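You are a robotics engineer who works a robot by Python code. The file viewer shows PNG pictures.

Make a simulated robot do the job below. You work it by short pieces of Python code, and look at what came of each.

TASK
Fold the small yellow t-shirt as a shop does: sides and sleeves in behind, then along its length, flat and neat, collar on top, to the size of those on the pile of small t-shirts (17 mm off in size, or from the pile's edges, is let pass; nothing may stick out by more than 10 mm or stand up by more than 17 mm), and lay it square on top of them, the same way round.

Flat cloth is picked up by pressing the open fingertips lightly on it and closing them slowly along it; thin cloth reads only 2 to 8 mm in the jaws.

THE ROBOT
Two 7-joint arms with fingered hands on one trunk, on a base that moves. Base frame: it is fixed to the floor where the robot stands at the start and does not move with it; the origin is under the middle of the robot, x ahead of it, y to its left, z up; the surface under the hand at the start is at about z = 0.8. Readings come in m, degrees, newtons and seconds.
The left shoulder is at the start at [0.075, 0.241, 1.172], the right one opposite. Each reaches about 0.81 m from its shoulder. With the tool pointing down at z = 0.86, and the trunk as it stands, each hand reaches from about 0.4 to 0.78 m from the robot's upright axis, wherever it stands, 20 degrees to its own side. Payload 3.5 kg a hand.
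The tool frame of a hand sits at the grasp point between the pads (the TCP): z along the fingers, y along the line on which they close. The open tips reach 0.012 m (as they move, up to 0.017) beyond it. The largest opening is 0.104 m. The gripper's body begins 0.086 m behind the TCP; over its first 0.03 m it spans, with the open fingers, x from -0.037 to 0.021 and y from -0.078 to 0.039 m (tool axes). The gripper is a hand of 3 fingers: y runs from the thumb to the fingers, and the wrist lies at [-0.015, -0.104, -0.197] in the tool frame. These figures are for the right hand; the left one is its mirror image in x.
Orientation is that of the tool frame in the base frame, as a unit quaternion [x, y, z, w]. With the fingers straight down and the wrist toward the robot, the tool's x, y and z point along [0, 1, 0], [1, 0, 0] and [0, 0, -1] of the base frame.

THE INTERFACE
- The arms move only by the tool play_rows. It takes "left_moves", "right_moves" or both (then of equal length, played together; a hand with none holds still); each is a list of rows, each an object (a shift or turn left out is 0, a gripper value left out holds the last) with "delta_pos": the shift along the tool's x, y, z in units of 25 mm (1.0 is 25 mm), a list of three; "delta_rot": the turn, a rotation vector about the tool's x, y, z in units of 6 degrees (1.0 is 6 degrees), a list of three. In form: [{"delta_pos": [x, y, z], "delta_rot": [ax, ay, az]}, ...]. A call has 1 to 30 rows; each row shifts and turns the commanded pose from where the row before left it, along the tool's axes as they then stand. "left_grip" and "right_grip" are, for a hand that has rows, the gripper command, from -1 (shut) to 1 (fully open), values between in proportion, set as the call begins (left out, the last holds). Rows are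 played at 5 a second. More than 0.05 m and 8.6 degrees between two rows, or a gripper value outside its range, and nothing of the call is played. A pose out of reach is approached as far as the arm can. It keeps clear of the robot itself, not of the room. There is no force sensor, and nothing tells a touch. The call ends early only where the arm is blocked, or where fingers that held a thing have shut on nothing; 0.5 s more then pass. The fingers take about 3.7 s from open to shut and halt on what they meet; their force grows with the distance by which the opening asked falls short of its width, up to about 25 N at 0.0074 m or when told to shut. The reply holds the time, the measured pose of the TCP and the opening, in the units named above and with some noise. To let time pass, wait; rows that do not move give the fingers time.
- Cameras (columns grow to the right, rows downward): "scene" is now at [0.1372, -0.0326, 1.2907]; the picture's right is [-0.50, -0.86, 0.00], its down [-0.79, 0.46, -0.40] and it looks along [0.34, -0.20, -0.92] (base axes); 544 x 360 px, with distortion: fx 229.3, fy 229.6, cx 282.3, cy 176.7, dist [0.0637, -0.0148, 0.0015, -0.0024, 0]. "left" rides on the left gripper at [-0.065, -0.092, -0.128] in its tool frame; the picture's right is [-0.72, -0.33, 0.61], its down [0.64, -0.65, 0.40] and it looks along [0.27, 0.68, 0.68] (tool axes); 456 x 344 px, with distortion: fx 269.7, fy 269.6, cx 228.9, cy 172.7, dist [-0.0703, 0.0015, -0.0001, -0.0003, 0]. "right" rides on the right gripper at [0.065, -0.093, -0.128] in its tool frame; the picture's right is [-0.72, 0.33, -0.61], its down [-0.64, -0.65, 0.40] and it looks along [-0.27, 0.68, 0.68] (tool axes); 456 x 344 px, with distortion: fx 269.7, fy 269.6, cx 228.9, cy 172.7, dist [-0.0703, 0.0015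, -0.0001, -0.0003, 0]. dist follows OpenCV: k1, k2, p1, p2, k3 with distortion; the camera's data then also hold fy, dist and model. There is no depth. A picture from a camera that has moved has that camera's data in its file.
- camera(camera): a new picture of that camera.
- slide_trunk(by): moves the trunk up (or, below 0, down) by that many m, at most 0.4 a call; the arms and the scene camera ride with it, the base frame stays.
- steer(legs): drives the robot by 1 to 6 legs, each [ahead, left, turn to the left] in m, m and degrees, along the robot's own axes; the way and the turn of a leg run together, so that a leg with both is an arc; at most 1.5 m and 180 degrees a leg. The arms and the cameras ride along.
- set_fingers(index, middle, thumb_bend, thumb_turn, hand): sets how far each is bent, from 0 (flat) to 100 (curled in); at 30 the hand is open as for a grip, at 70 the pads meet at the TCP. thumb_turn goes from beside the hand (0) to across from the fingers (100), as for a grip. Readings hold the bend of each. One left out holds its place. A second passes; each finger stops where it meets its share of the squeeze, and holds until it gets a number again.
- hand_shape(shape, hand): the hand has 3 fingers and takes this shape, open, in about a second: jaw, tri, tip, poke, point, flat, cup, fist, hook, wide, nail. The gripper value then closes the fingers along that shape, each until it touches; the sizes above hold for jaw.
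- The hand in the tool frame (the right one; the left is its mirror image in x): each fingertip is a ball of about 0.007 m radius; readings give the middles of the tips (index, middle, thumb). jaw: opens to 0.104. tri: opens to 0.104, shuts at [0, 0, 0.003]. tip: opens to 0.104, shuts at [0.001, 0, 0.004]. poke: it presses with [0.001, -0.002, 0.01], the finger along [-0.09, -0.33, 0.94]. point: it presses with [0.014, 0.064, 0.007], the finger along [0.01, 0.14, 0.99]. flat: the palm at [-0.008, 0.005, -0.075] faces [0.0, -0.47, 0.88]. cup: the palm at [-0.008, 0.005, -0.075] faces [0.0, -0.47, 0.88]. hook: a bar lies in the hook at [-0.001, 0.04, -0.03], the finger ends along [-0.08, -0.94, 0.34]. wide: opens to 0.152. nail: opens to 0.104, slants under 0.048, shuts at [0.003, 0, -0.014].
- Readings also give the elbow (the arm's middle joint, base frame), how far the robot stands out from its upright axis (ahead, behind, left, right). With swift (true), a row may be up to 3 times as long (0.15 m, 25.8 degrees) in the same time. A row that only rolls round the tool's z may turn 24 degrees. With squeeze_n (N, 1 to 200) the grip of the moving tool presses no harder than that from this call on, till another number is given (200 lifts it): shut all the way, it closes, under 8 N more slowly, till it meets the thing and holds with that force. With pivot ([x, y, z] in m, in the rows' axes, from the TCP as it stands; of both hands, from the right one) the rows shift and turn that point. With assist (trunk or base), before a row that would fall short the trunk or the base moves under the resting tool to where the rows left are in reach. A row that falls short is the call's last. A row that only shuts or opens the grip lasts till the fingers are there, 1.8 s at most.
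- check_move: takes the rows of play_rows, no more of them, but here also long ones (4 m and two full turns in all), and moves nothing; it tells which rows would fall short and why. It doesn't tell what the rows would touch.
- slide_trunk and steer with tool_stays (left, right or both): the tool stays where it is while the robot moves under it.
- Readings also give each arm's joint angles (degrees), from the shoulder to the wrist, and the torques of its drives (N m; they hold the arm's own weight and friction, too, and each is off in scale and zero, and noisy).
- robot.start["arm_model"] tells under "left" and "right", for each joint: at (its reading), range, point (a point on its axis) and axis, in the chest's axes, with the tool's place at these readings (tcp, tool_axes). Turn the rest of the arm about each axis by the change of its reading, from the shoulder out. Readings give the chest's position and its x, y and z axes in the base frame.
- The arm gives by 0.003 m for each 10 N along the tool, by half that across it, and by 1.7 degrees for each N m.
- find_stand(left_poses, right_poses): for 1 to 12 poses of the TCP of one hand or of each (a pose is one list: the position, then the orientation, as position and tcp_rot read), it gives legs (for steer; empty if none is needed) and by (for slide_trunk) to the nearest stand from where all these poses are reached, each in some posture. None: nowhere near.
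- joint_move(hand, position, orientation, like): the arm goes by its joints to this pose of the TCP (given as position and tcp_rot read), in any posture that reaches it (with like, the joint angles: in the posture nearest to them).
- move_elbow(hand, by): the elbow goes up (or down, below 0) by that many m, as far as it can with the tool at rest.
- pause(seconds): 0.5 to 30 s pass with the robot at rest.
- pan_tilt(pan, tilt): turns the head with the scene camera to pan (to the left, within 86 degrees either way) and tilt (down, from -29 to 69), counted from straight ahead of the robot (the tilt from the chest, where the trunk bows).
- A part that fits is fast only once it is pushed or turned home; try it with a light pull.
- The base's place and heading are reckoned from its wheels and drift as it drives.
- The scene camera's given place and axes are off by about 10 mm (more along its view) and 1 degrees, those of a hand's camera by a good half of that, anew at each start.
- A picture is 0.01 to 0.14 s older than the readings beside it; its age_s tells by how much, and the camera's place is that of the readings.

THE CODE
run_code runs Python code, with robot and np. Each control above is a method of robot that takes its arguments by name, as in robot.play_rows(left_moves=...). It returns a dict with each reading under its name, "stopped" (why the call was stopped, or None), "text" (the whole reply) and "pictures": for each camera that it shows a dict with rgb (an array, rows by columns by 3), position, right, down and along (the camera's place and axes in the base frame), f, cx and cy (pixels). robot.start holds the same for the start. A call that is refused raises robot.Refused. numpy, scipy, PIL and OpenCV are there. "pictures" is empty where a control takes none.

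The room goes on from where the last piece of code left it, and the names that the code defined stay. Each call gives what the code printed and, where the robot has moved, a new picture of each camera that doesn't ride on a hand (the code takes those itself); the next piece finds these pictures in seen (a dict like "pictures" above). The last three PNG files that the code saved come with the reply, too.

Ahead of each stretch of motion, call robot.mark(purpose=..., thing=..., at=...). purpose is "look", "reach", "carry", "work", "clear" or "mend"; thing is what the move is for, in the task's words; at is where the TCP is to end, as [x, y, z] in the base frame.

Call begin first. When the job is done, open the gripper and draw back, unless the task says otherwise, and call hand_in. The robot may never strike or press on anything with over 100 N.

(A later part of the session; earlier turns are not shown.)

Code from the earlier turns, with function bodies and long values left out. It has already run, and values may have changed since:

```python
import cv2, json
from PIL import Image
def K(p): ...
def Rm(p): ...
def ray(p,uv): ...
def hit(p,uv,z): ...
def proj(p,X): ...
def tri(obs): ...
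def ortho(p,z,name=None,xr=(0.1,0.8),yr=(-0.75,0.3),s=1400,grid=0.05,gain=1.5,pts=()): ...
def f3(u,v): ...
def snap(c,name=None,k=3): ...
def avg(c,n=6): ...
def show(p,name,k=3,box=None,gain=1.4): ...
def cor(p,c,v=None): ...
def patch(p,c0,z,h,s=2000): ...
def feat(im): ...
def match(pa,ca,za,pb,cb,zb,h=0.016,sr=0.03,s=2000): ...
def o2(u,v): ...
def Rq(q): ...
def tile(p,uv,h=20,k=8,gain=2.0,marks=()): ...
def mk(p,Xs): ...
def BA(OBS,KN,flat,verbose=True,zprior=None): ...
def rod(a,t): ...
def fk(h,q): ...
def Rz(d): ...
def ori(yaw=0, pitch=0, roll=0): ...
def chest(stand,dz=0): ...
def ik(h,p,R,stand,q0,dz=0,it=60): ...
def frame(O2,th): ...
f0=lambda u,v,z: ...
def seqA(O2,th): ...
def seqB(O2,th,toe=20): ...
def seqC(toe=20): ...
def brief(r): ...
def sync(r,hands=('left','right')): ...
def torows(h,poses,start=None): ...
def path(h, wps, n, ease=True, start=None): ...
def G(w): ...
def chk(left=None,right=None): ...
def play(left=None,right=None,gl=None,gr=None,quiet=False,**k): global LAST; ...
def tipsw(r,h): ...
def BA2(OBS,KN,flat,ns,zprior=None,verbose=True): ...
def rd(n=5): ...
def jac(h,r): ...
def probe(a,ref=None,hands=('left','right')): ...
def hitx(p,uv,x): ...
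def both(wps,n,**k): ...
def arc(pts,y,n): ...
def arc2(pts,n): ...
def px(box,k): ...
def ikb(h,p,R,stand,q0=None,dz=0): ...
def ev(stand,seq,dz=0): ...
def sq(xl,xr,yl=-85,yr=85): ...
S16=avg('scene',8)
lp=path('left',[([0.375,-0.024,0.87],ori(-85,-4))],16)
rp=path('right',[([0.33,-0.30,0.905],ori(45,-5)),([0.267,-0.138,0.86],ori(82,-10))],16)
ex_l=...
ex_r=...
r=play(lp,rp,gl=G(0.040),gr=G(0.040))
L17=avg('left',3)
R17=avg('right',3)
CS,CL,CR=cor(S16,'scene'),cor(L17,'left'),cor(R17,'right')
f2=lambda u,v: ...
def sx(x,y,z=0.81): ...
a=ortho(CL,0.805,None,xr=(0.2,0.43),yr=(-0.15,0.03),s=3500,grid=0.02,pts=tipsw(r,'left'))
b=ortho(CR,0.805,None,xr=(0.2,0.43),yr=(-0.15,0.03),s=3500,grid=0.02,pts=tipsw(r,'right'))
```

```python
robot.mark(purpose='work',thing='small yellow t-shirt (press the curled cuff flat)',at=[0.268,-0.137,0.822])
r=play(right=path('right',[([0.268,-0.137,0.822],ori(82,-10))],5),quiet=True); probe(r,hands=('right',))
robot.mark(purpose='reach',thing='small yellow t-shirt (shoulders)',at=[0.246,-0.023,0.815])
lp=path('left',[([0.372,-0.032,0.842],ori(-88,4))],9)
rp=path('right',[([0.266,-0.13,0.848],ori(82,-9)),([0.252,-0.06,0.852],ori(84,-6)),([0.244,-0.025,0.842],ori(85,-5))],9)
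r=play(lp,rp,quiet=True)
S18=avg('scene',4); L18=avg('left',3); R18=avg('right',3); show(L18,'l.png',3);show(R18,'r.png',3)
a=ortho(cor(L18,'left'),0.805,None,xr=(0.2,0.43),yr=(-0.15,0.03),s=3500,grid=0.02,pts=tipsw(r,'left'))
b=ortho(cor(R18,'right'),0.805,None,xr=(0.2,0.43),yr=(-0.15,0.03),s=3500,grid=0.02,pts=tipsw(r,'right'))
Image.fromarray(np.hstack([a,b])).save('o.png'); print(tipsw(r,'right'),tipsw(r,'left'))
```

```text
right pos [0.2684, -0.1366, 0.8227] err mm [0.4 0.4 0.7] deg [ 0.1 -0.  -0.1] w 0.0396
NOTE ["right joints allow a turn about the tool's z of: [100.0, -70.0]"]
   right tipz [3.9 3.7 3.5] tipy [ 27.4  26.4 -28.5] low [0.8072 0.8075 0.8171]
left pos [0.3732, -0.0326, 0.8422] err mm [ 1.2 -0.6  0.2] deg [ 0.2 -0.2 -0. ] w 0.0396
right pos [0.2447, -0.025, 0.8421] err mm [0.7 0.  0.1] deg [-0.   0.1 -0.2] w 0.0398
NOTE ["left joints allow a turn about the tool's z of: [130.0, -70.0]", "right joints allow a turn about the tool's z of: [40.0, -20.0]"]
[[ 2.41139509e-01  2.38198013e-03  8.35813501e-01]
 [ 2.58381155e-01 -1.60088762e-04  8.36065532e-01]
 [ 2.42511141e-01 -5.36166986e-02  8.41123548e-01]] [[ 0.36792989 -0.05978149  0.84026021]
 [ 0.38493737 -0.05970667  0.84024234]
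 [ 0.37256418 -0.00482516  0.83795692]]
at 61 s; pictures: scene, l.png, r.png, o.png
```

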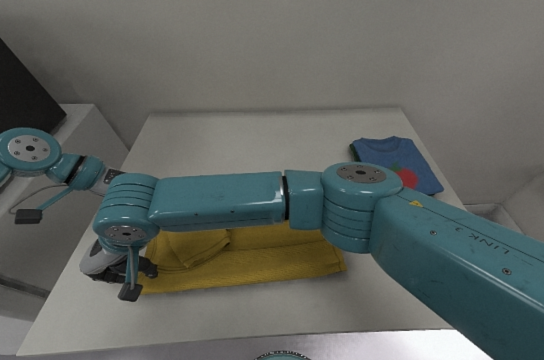

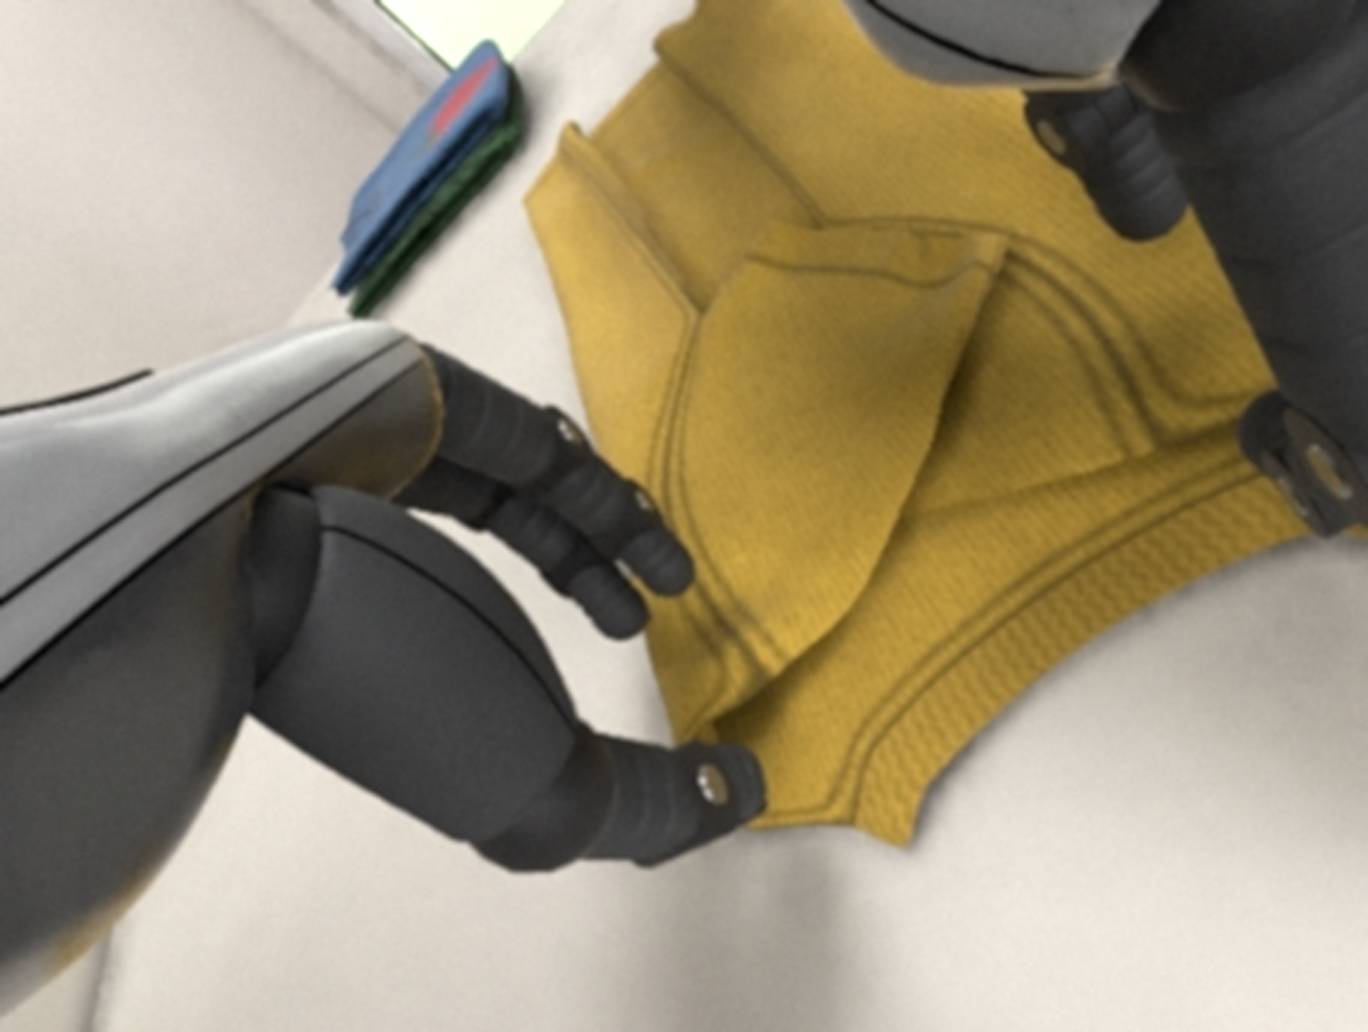

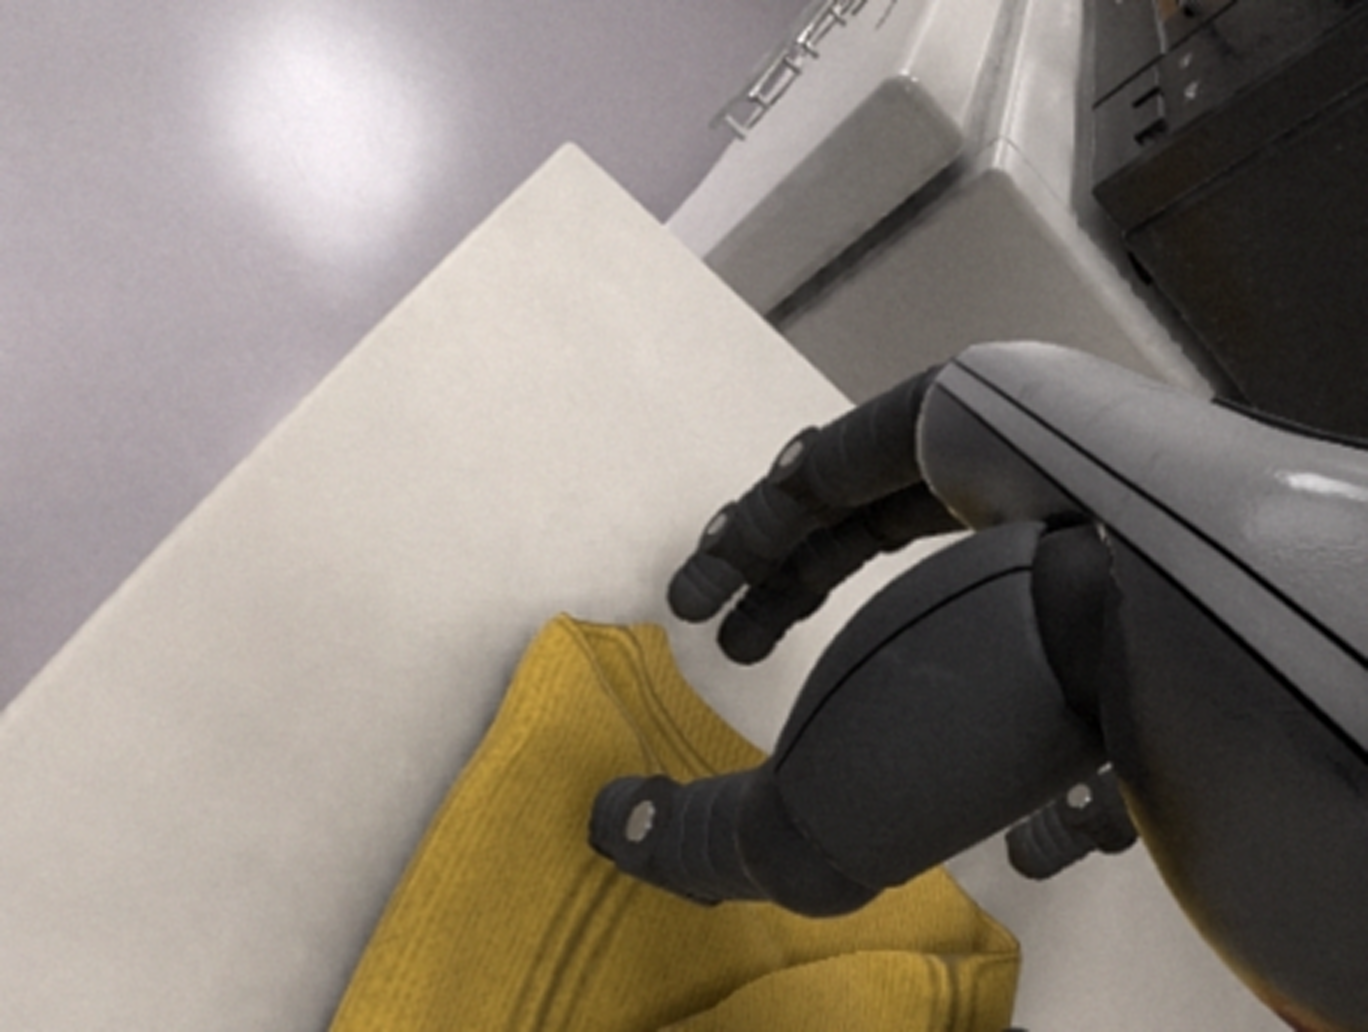

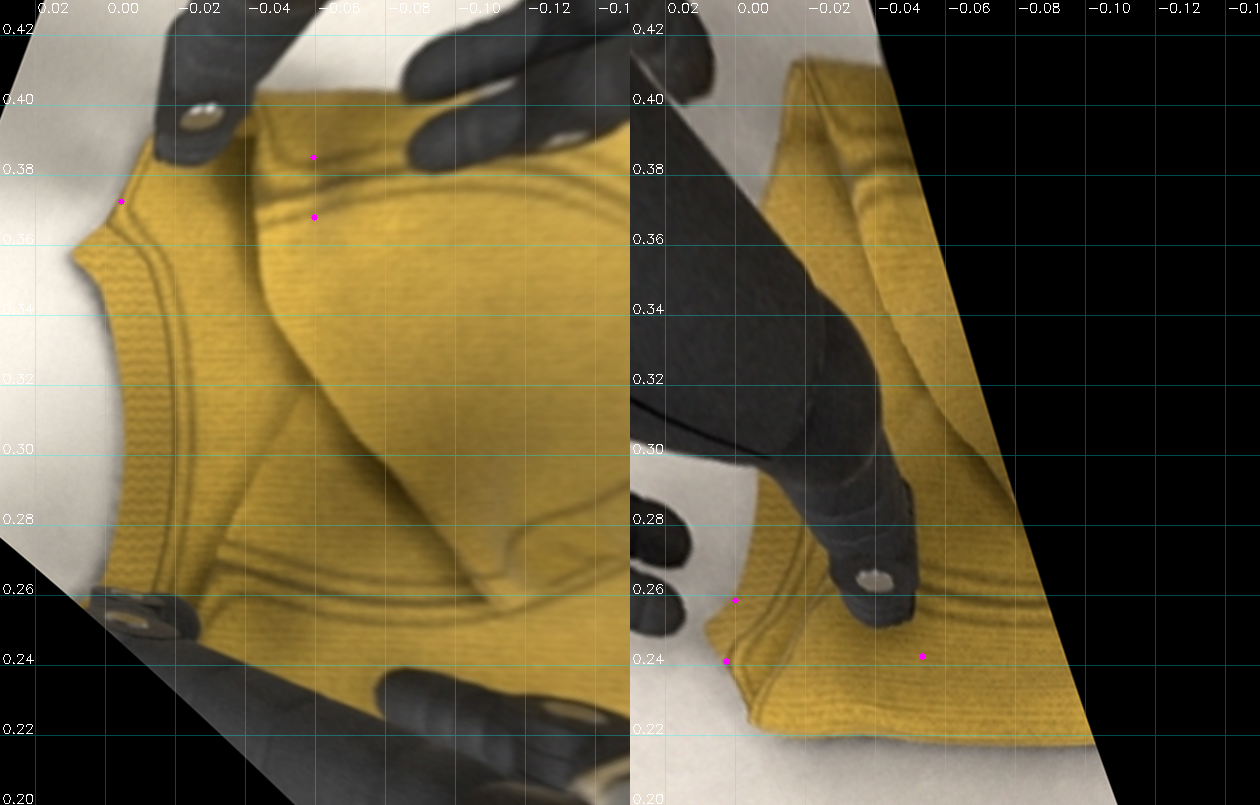

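```python
RL,RR=ori(-88,5),ori(85,-2.7)
PL,PR=np.array([0.372,-0.0305,0.8136]),np.array([0.243,-0.0235,0.8135])
r=play(path('left',[(PL,RL)],5),path('right',[(PR,RR)],5),gl=G(0.030),gr=G(0.030),quiet=True); probe(r)
robot.mark(purpose='work',thing='small yellow t-shirt (pinch the shoulders)',at=PL.tolist())
r=play([(PL,RL)]*7,[(PR,RR)]*7,gl=-1,gr=-1,quiet=True); probe(r)
S19=avg('scene',4); L19=avg('left',3); R19=avg('right',3); show(L19,'l.png',3);show(R19,'r.png',3)
```

```text
left pos [0.3731, -0.0306, 0.8143] err mm [ 1.1 -0.1  0.7] deg [ 0.1 -0.1 -0. ] w 0.0293
right pos [0.2434, -0.0238, 0.8146] err mm [ 0.4 -0.3  1.1] deg [-0.   0.1 -0.2] w 0.0286
NOTE ["left joints allow a turn about the tool's z of: [130.0, -40.0]", "right joints allow a turn about the tool's z of: [50.0, -30.0]"]
   left tipz [4.1 4.7 1.1] tipy [ 20.3  22.  -21.9] low [0.8049 0.8045 0.8043]
   right tipz [4.4 4.5 3. ] tipy [ 21.3  22.1 -22.3] low [0.8022 0.802  0.8057]
left pos [0.3737, -0.0307, 0.8152] err mm [ 1.7 -0.2  1.6] deg [ 0.1 -0.1 -0. ] w 0.0
right pos [0.2435, -0.024, 0.8151] err mm [ 0.5 -0.5  1.6] deg [-0.2  0.1 -0.2] w 0.0
NOTE ["left joints allow a turn about the tool's z of: [130.0, -40.0]", "right joints allow a turn about the tool's z of: [50.0, -30.0]"]
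   left tipz [1.1 4.7 2. ] tipy [-2.9  4.7 -2.3] low [0.8068 0.8039 0.806 ]
   right tipz [4.9 4.2 2.8] tipy [ 4.1  3.3 -8.4] low [0.803  0.8037 0.8057]
at 68 s; pictures: scene, l.png, r.png
```

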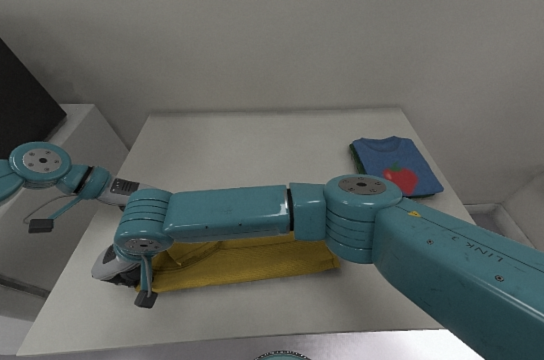

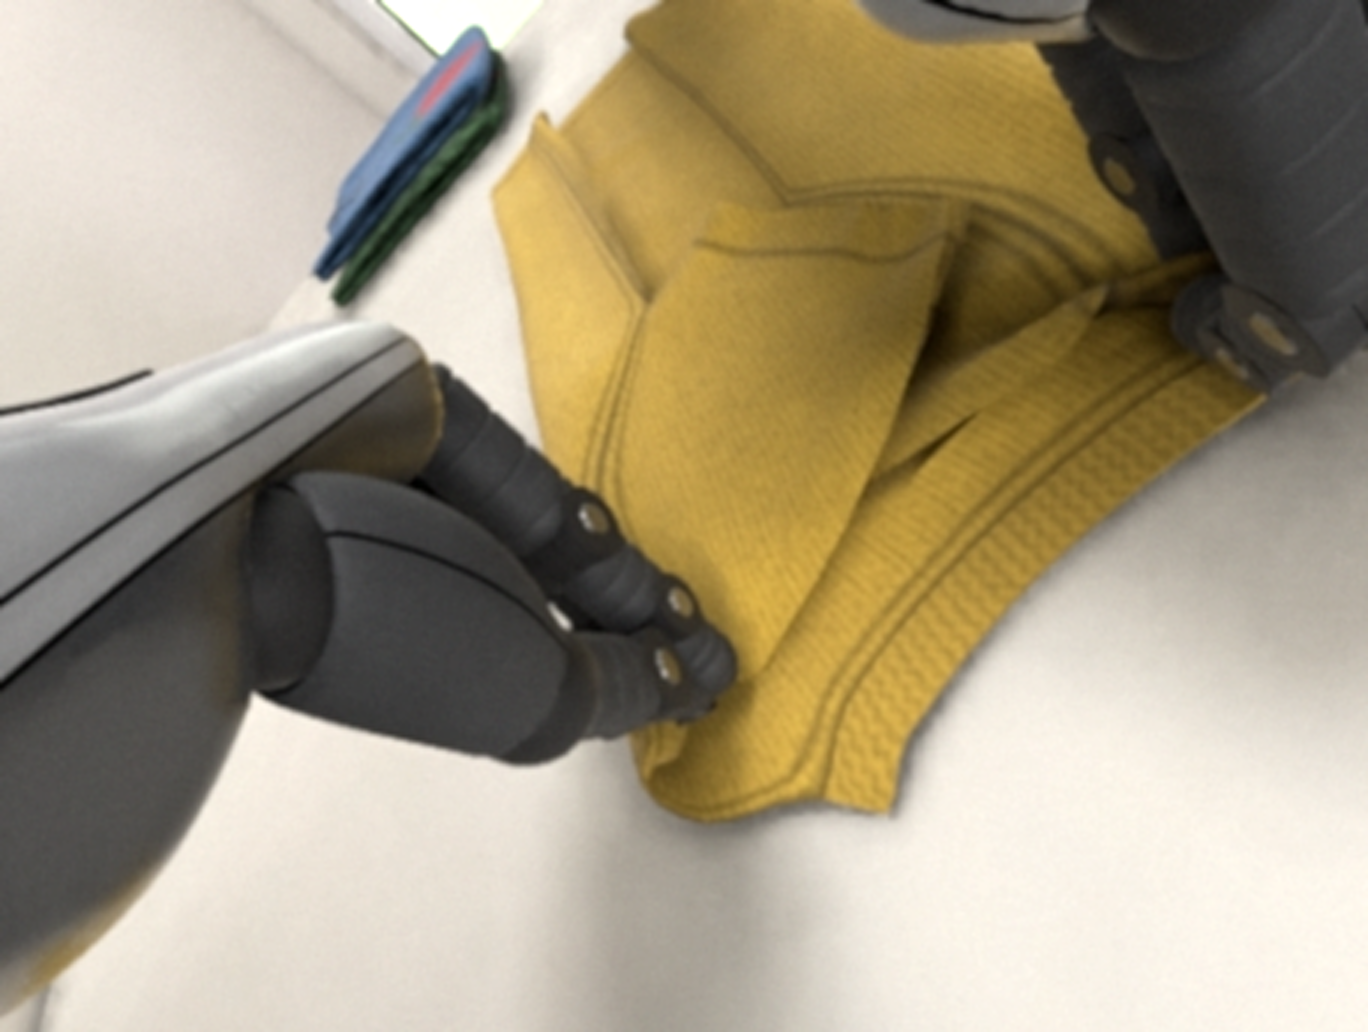

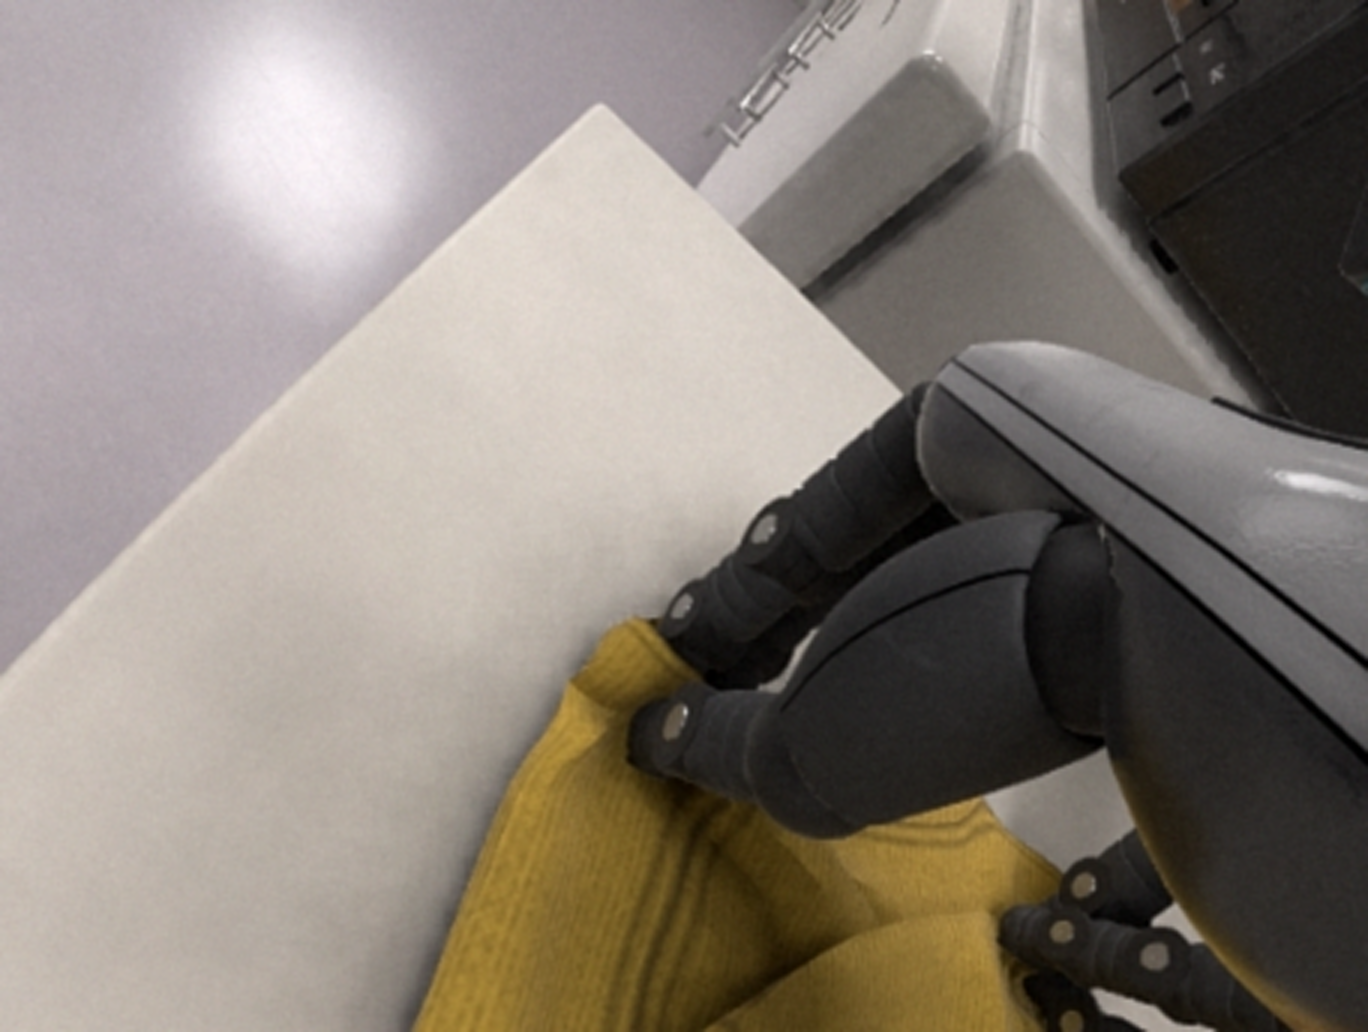

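```python
L19=avg('left',8); R19=avg('right',8)
def showg(p,name,k,box,g=0.6):
    a=p['rgb'][box[1]:box[3],box[0]:box[2]]/255.
    a=(np.clip(a*1.5,0,1)**g*255).astype(np.uint8)
    Image.fromarray(cv2.resize(a,None,fx=k,fy=k,interpolation=cv2.INTER_CUBIC)).save(name)
showg(L19,'l.png',8,(180,170,320,290)); showg(R19,'r.png',9,(290,260,410,344))
```

```text
at 68 s; pictures: l.png, r.png
```

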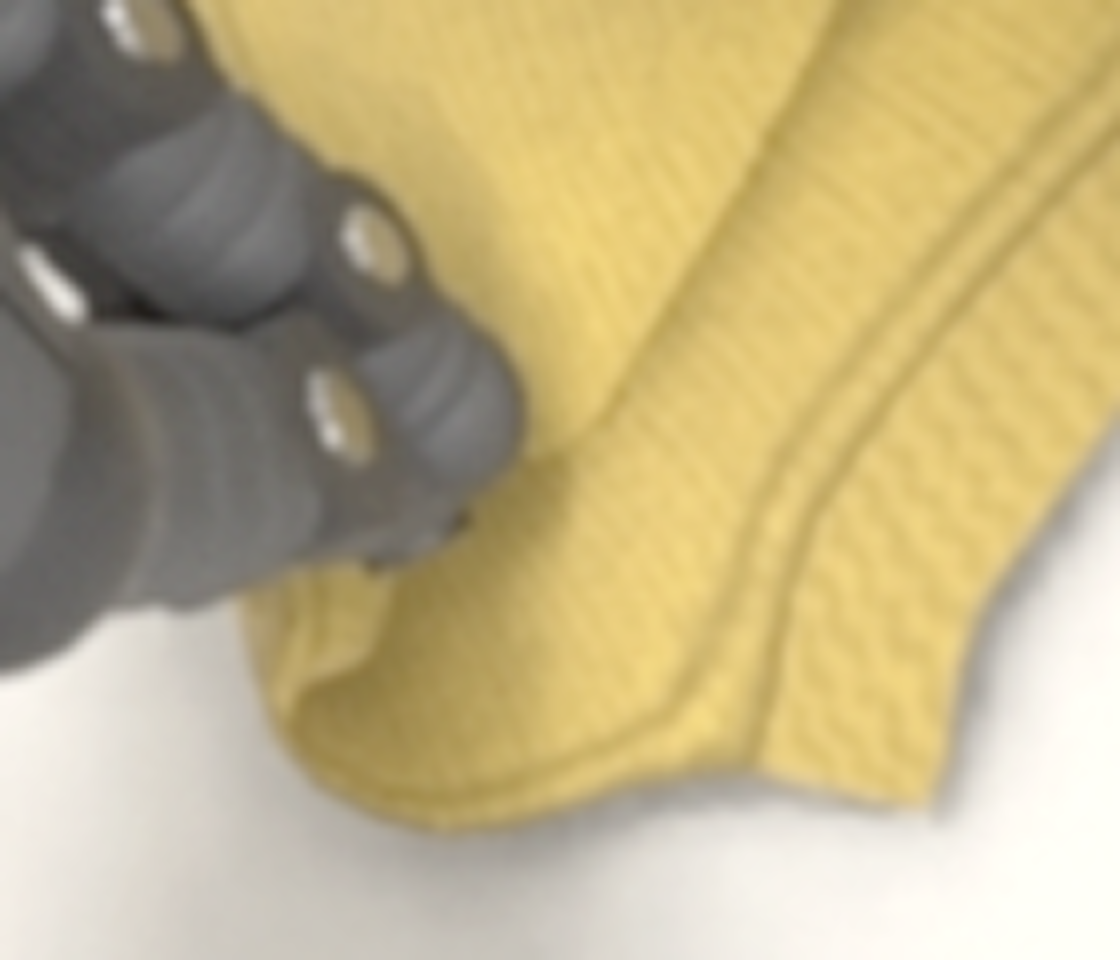

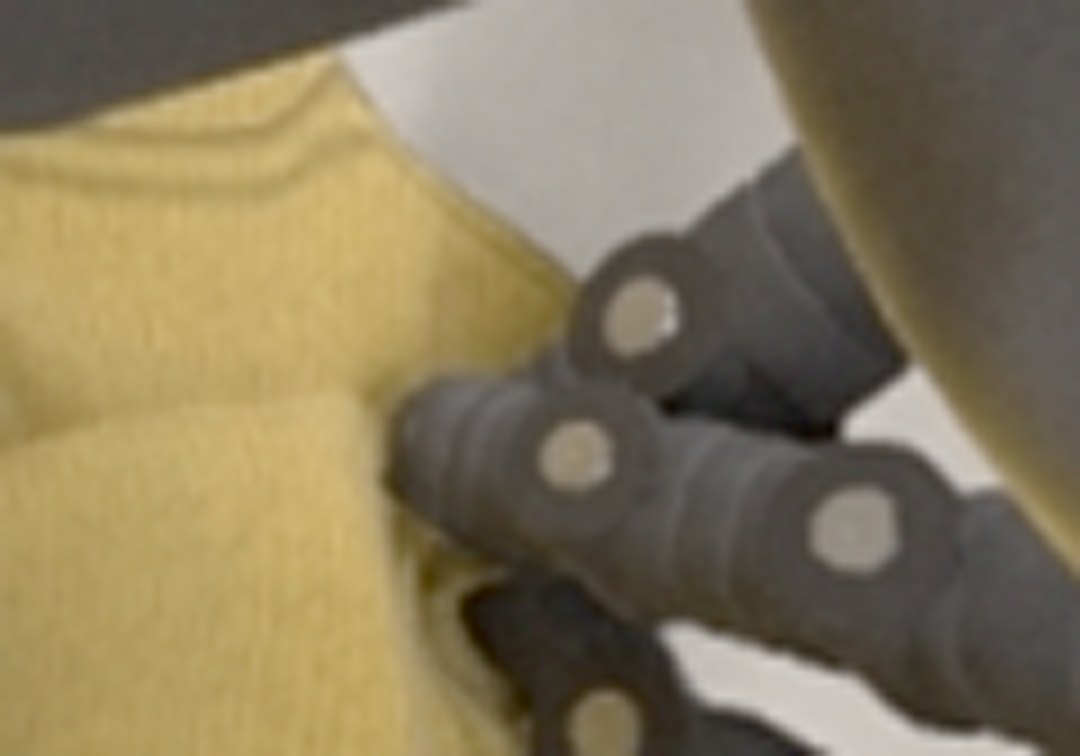

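```python
robot.mark(purpose='mend',thing='small yellow t-shirt (far shoulder, pinch again)',at=[0.367,-0.022,0.816])
RL=ori(-88,8.5)
r=play(left=[([0.372,-0.0305,0.8165],ori(-88,5)),([0.372,-0.0305,0.818],ori(-88,5)),([0.371,-0.029,0.821],ori(-88,6)),([0.37,-0.027,0.826],ori(-88,7)),([0.368,-0.024,0.831],ori(-88,8)),([0.367,-0.022,0.833],RL)],gl=G(0.034),quiet=True); probe(r)
L20=avg('left',3); show(L20,'l.png',3)
ortho(cor(L20,'left'),0.804,'o.png',xr=(0.26,0.43),yr=(-0.12,0.05),s=4500,grid=0.02,pts=tipsw(r,'left')); print(tipsw(r,'left'))
```

```text
left pos [0.3681, -0.0227, 0.8329] err mm [ 1.1 -0.7 -0.1] deg [-0.1 -0.1 -0. ] w 0.0338
NOTE ["left joints allow a turn about the tool's z of: [130.0, -40.0]"]
   left tipz [3.2 4.  3. ] tipy [ 23.9  24.4 -24.7] low [0.8263 0.8256 0.8192]
   right tipz [4.9 3.8 2.8] tipy [ 4.1  3.9 -8.4] low [0.8029 0.804  0.8056]
[[ 0.36282755 -0.04700429  0.83330339]
 [ 0.38013944 -0.0470263   0.83261209]
 [ 0.36718974  0.00125593  0.8262378 ]]
at 71 s; pictures: scene, l.png, o.png
```

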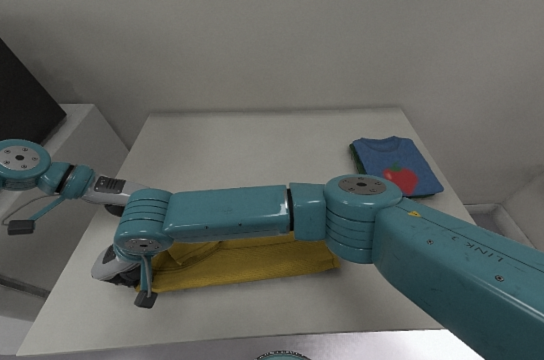

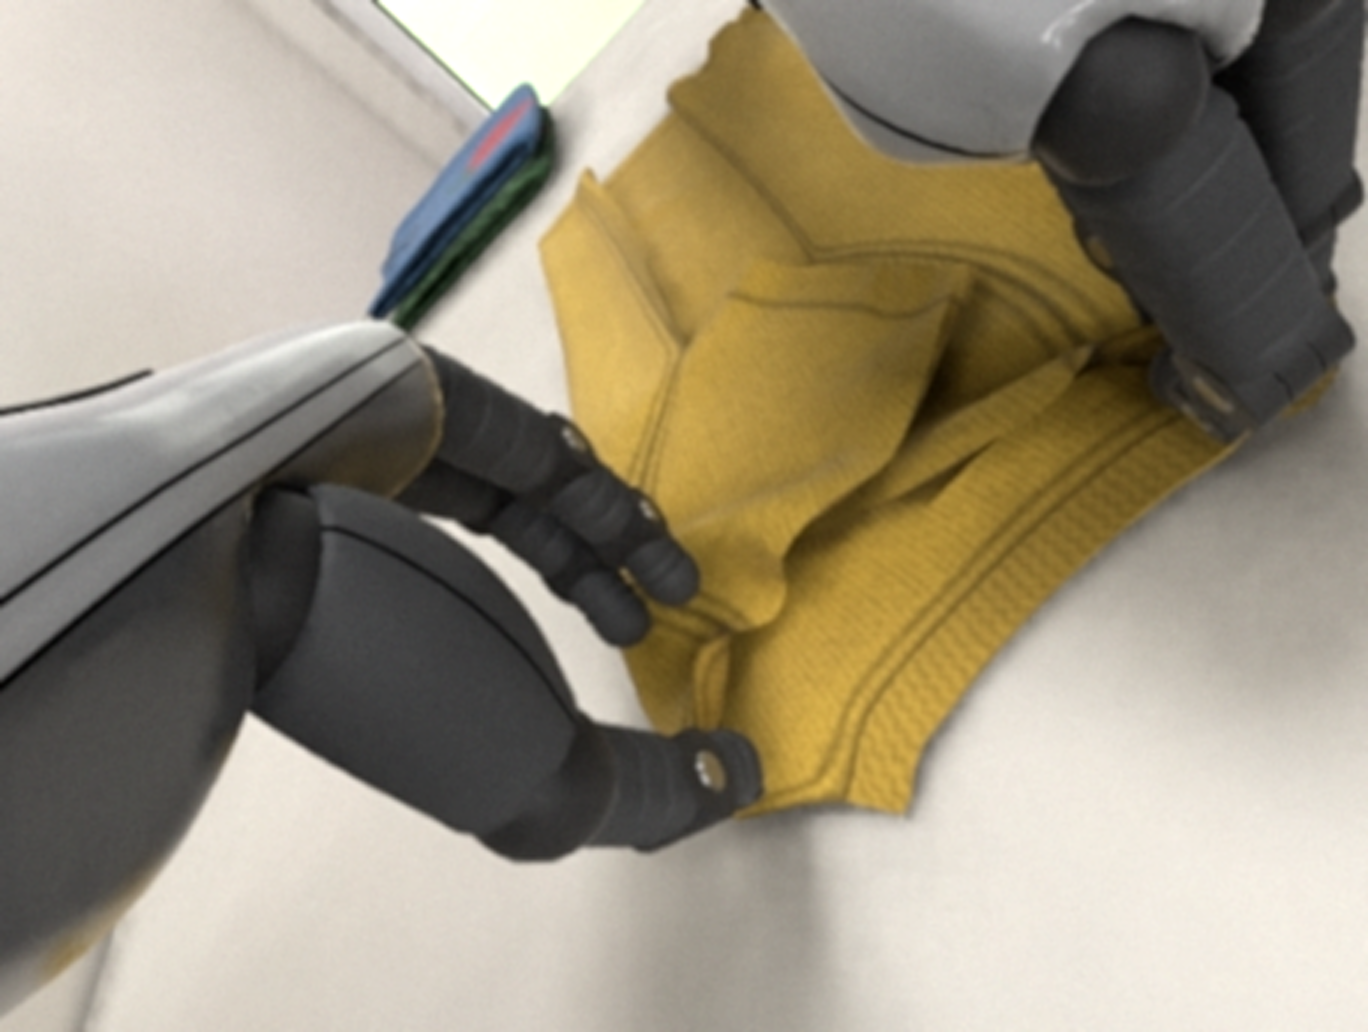

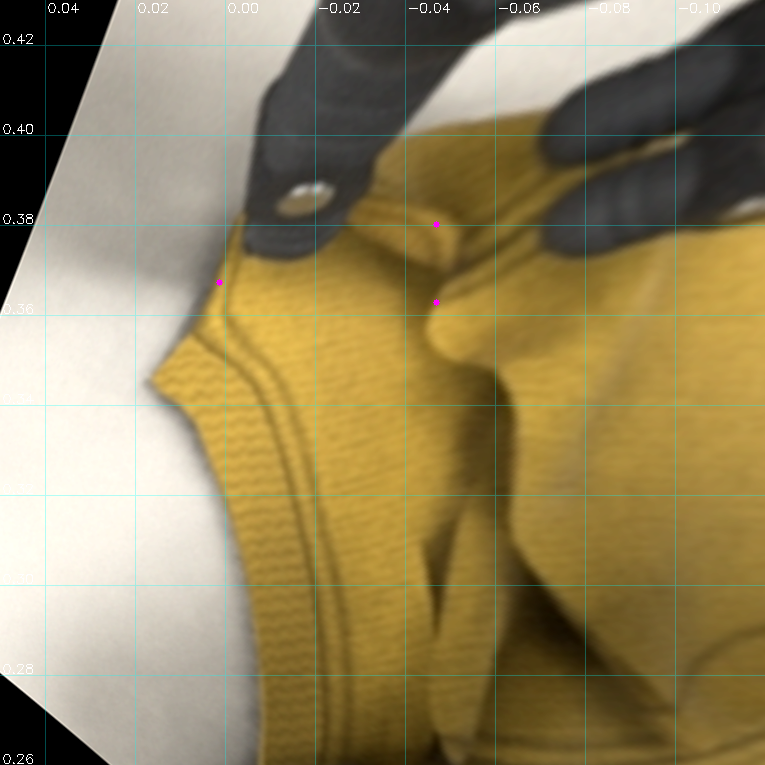

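```python
RL=ori(-88,8)
r=play(left=path('left',[([0.365,-0.029,0.815],RL)],4),quiet=True); probe(r,hands=('left',))
sh=[0.001,0.002,0.003,0.004,0.005,0.005,0.005]; dz=[0,0.0004,0.0008,0.0012,0.0015,0.0015,0.0015]
r=play(left=[([0.365,-0.029-s,0.815-d],RL) for s,d in zip(sh,dz)],gl=-1,quiet=True); probe(r,hands=('left',))
L19=avg('left',4); R19=avg('right',4)
showg(L19,'l.png',6,(160,130,360,300),0.8); showg(R19,'r.png',9,(290,260,410,344))
```

```text
left pos [0.3663, -0.0293, 0.8165] err mm [ 1.3 -0.3  1.5] deg [-0.  -0.3 -0. ] w 0.0341
NOTE ["left joints allow a turn about the tool's z of: [130.0, -30.0]"]
   left tipz [3.2 4.  3. ] tipy [ 23.9  24.4 -24.7] low [0.8096 0.809  0.8031]
left pos [0.3661, -0.0347, 0.8153] err mm [ 1.1 -0.7  1.8] deg [-0.1 -0.3 -0.1] w 0.0
NOTE ["left joints allow a turn about the tool's z of: [130.0, -30.0]"]
   left tipz [4.  4.  2.3] tipy [ 0.5  2.5 -9.8] low [0.8044 0.8048 0.8046]
at 80 s; pictures: scene, l.png, r.png
```

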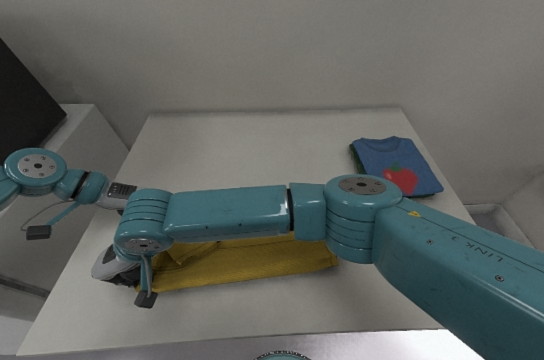

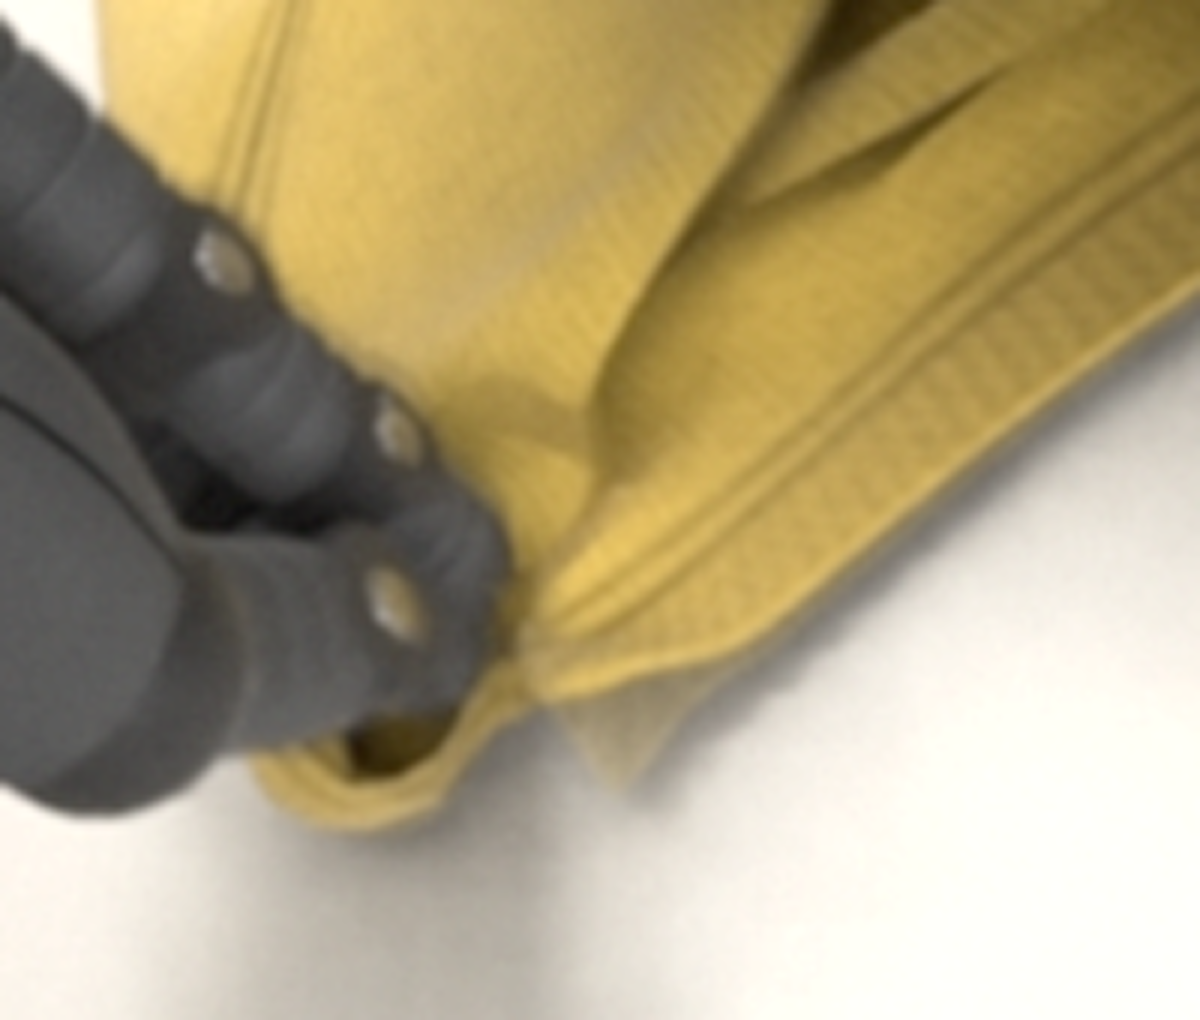

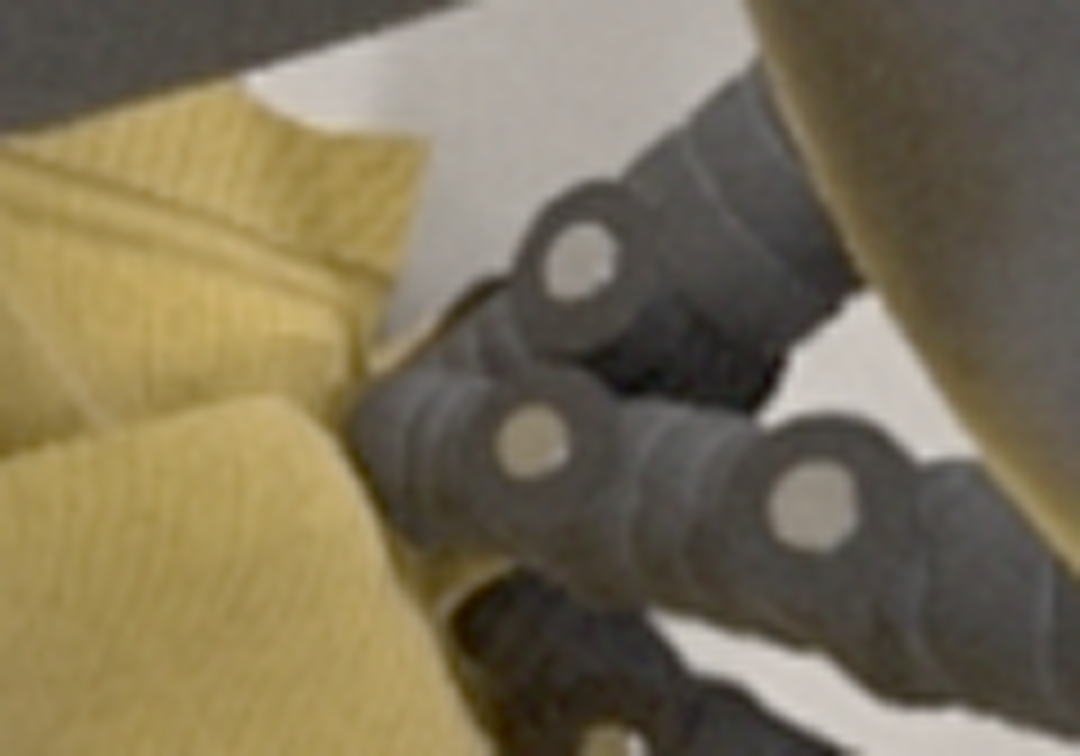

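```python
robot.mark(purpose='work',thing='small yellow t-shirt (fold it along its length, collar on top)',at=[0.365,-0.39,0.84])
lp=path('left',[([0.365,-0.037,0.832],ori(-88,4)),([0.365,-0.052,0.855],ori(-88,-2))],6)
rp=path('right',[([0.243,-0.027,0.832],ori(85,1)),([0.243,-0.043,0.855],ori(85,6))],6)
r=play(lp,rp,quiet=True); probe(r)
L21=avg('left',3); R21=avg('right',3); show(L21,'l.png',3);show(R21,'r.png',3)
```

```text
left pos [0.3664, -0.052, 0.8549] err mm [ 1.4  0.  -0.1] deg [-0.1 -0.   0.2] w 0.0
right pos [0.2436, -0.0433, 0.8557] err mm [ 0.6 -0.3  0.7] deg [ 0.2 -0.1 -0.2] w 0.0
NOTE ["left joints allow a turn about the tool's z of: [140.0, -70.0]", "right joints allow a turn about the tool's z of: [70.0, -60.0]"]
   left tipz [0.9 4.  1.8] tipy [-4.5  3.  -6.1] low [0.8471 0.8438 0.8463]
   right tipz [4.9 3.8 2.8] tipy [ 4.1  3.9 -8.4] low [0.8443 0.8454 0.845 ]
at 81 s; pictures: scene, l.png, r.png
```

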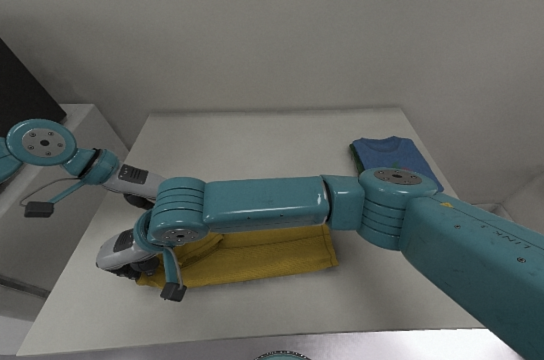

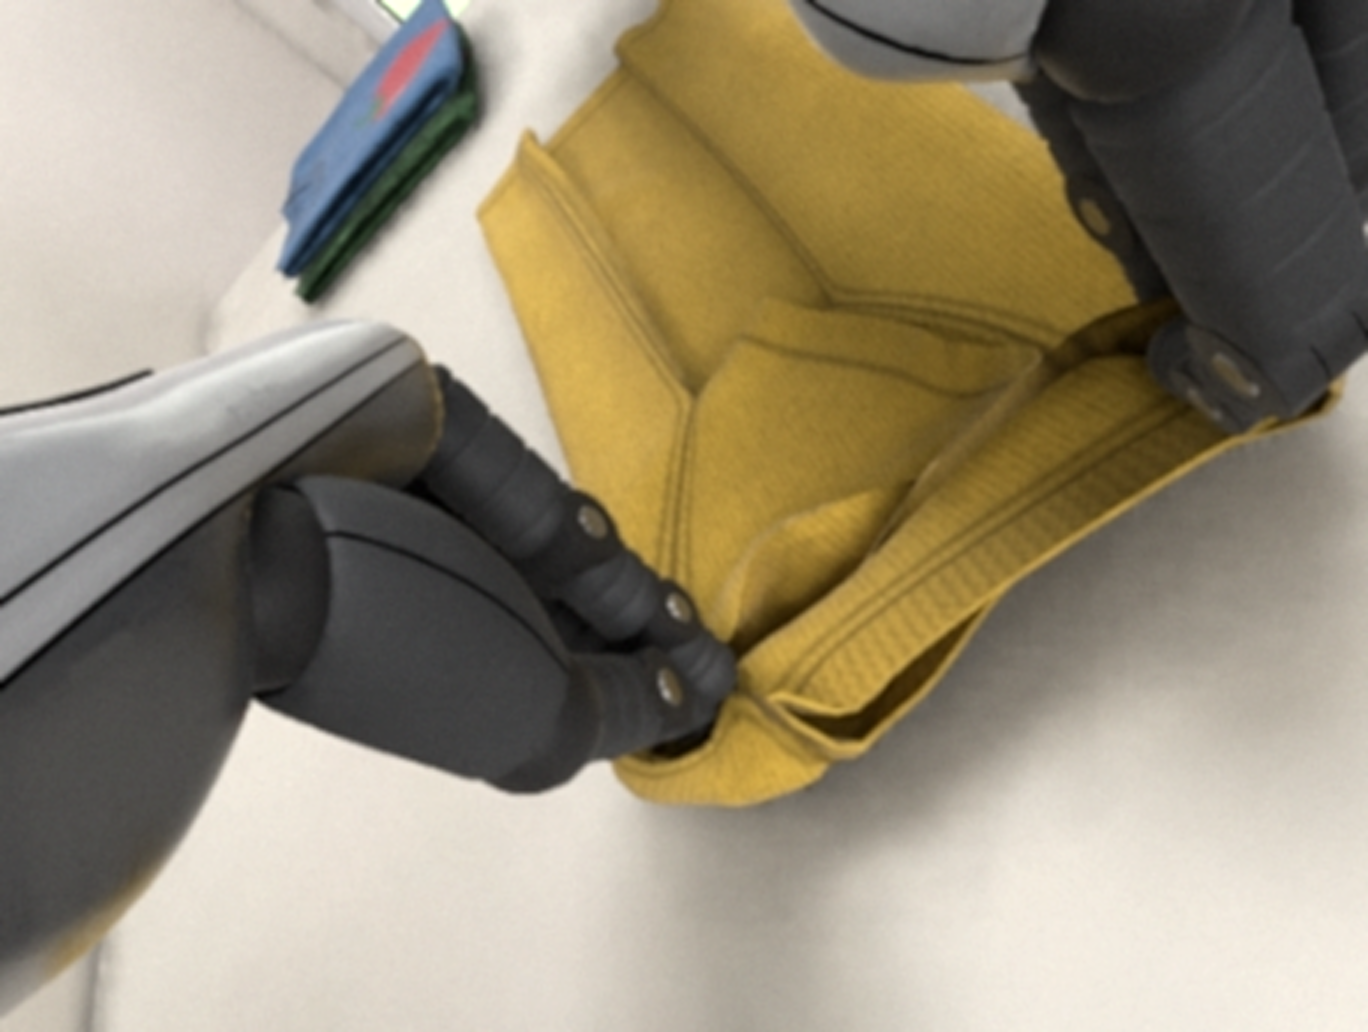

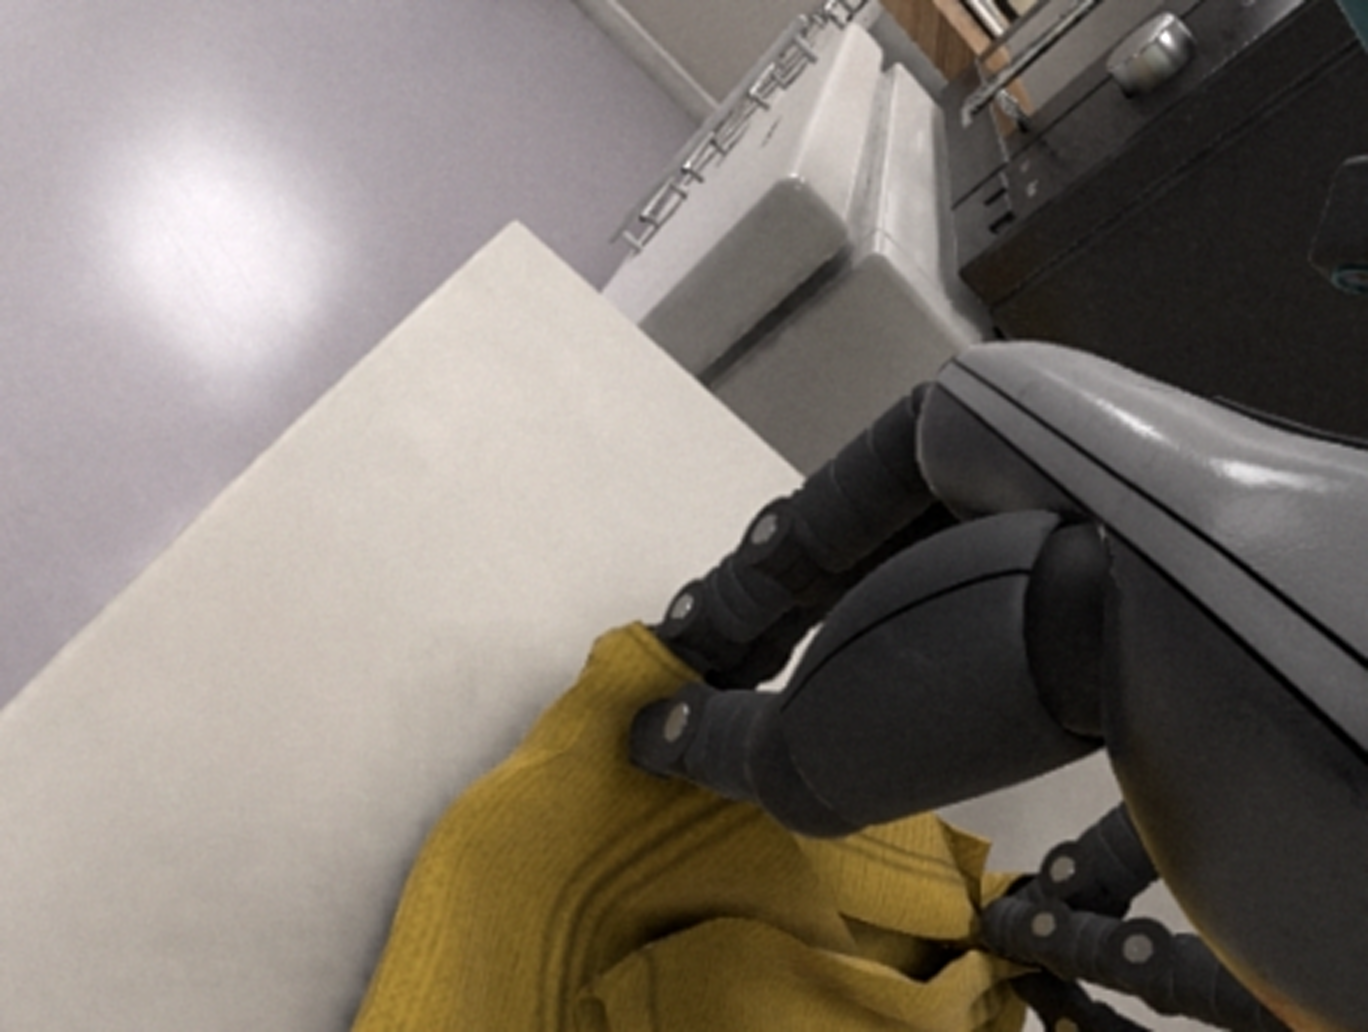

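```python
wl=[([0.365,-0.10,0.895],ori(-87,-7)),([0.365,-0.17,0.915],ori(-86,-12)),([0.365,-0.25,0.912],ori(-84,-17)),([0.365,-0.315,0.885],ori(-83,-21)),([0.365,-0.352,0.86],ori(-82,-24))]
wr=[([0.243,-0.093,0.895],ori(85,12)),([0.243,-0.165,0.915],ori(85,18)),([0.243,-0.246,0.912],ori(86,24)),([0.243,-0.312,0.885],ori(86,29)),([0.243,-0.35,0.86],ori(86,32))]
lp=path('left',wl,22); rp=path('right',wr,22)
c=chk(lp,rp)
if 'every row is in reach' in c['text']:
    r=play(lp,rp,quiet=True); probe(r)
    S22=avg('scene',6);L22=avg('left',3); R22=avg('right',3); show(L22,'l.png',2);show(R22,'r.png',2)
    ortho(cor(S22,'scene'),0.81,'o.png',xr=(0.15,0.50),yr=(-0.55,-0.1),s=2600,grid=0.05,gain=1.7);
```

```text
every row is in reach
left fingertips at the last pose, as now bent (base frame): [[0.359, -0.348, 0.861], [0.38, -0.351, 0.855], [0.368, -0.346, 0.86]]
right fingertips at the last pose, as now bent (base frame): [[0.236, -0.344, 0.857], [0.251, -0.345, 0.858], [0.242, -0.356, 0.852]]
left pos [0.3662, -0.3522, 0.8597] err mm [ 1.2 -0.2 -0.3] deg [-0.2  0.   0.1] w 0.0
right pos [0.2434, -0.3508, 0.8594] err mm [ 0.4 -0.8 -0.6] deg [0.  0.  0.1] w 0.0
NOTE ["left joints allow a turn about the tool's z of: [40.0, -70.0]", "right joints allow a turn about the tool's z of: [20.0, -230.0]"]
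   left tipz [1.9 5.2 2.1] tipy [-5.4  3.5 -5.2] low [0.8531 0.8465 0.8529]
   right tipz [4.9 3.8 2.8] tipy [ 3.4  3.9 -8.4] low [0.8501 0.8512 0.8456]
at 86 s; pictures: scene, l.png, r.png, o.png
```

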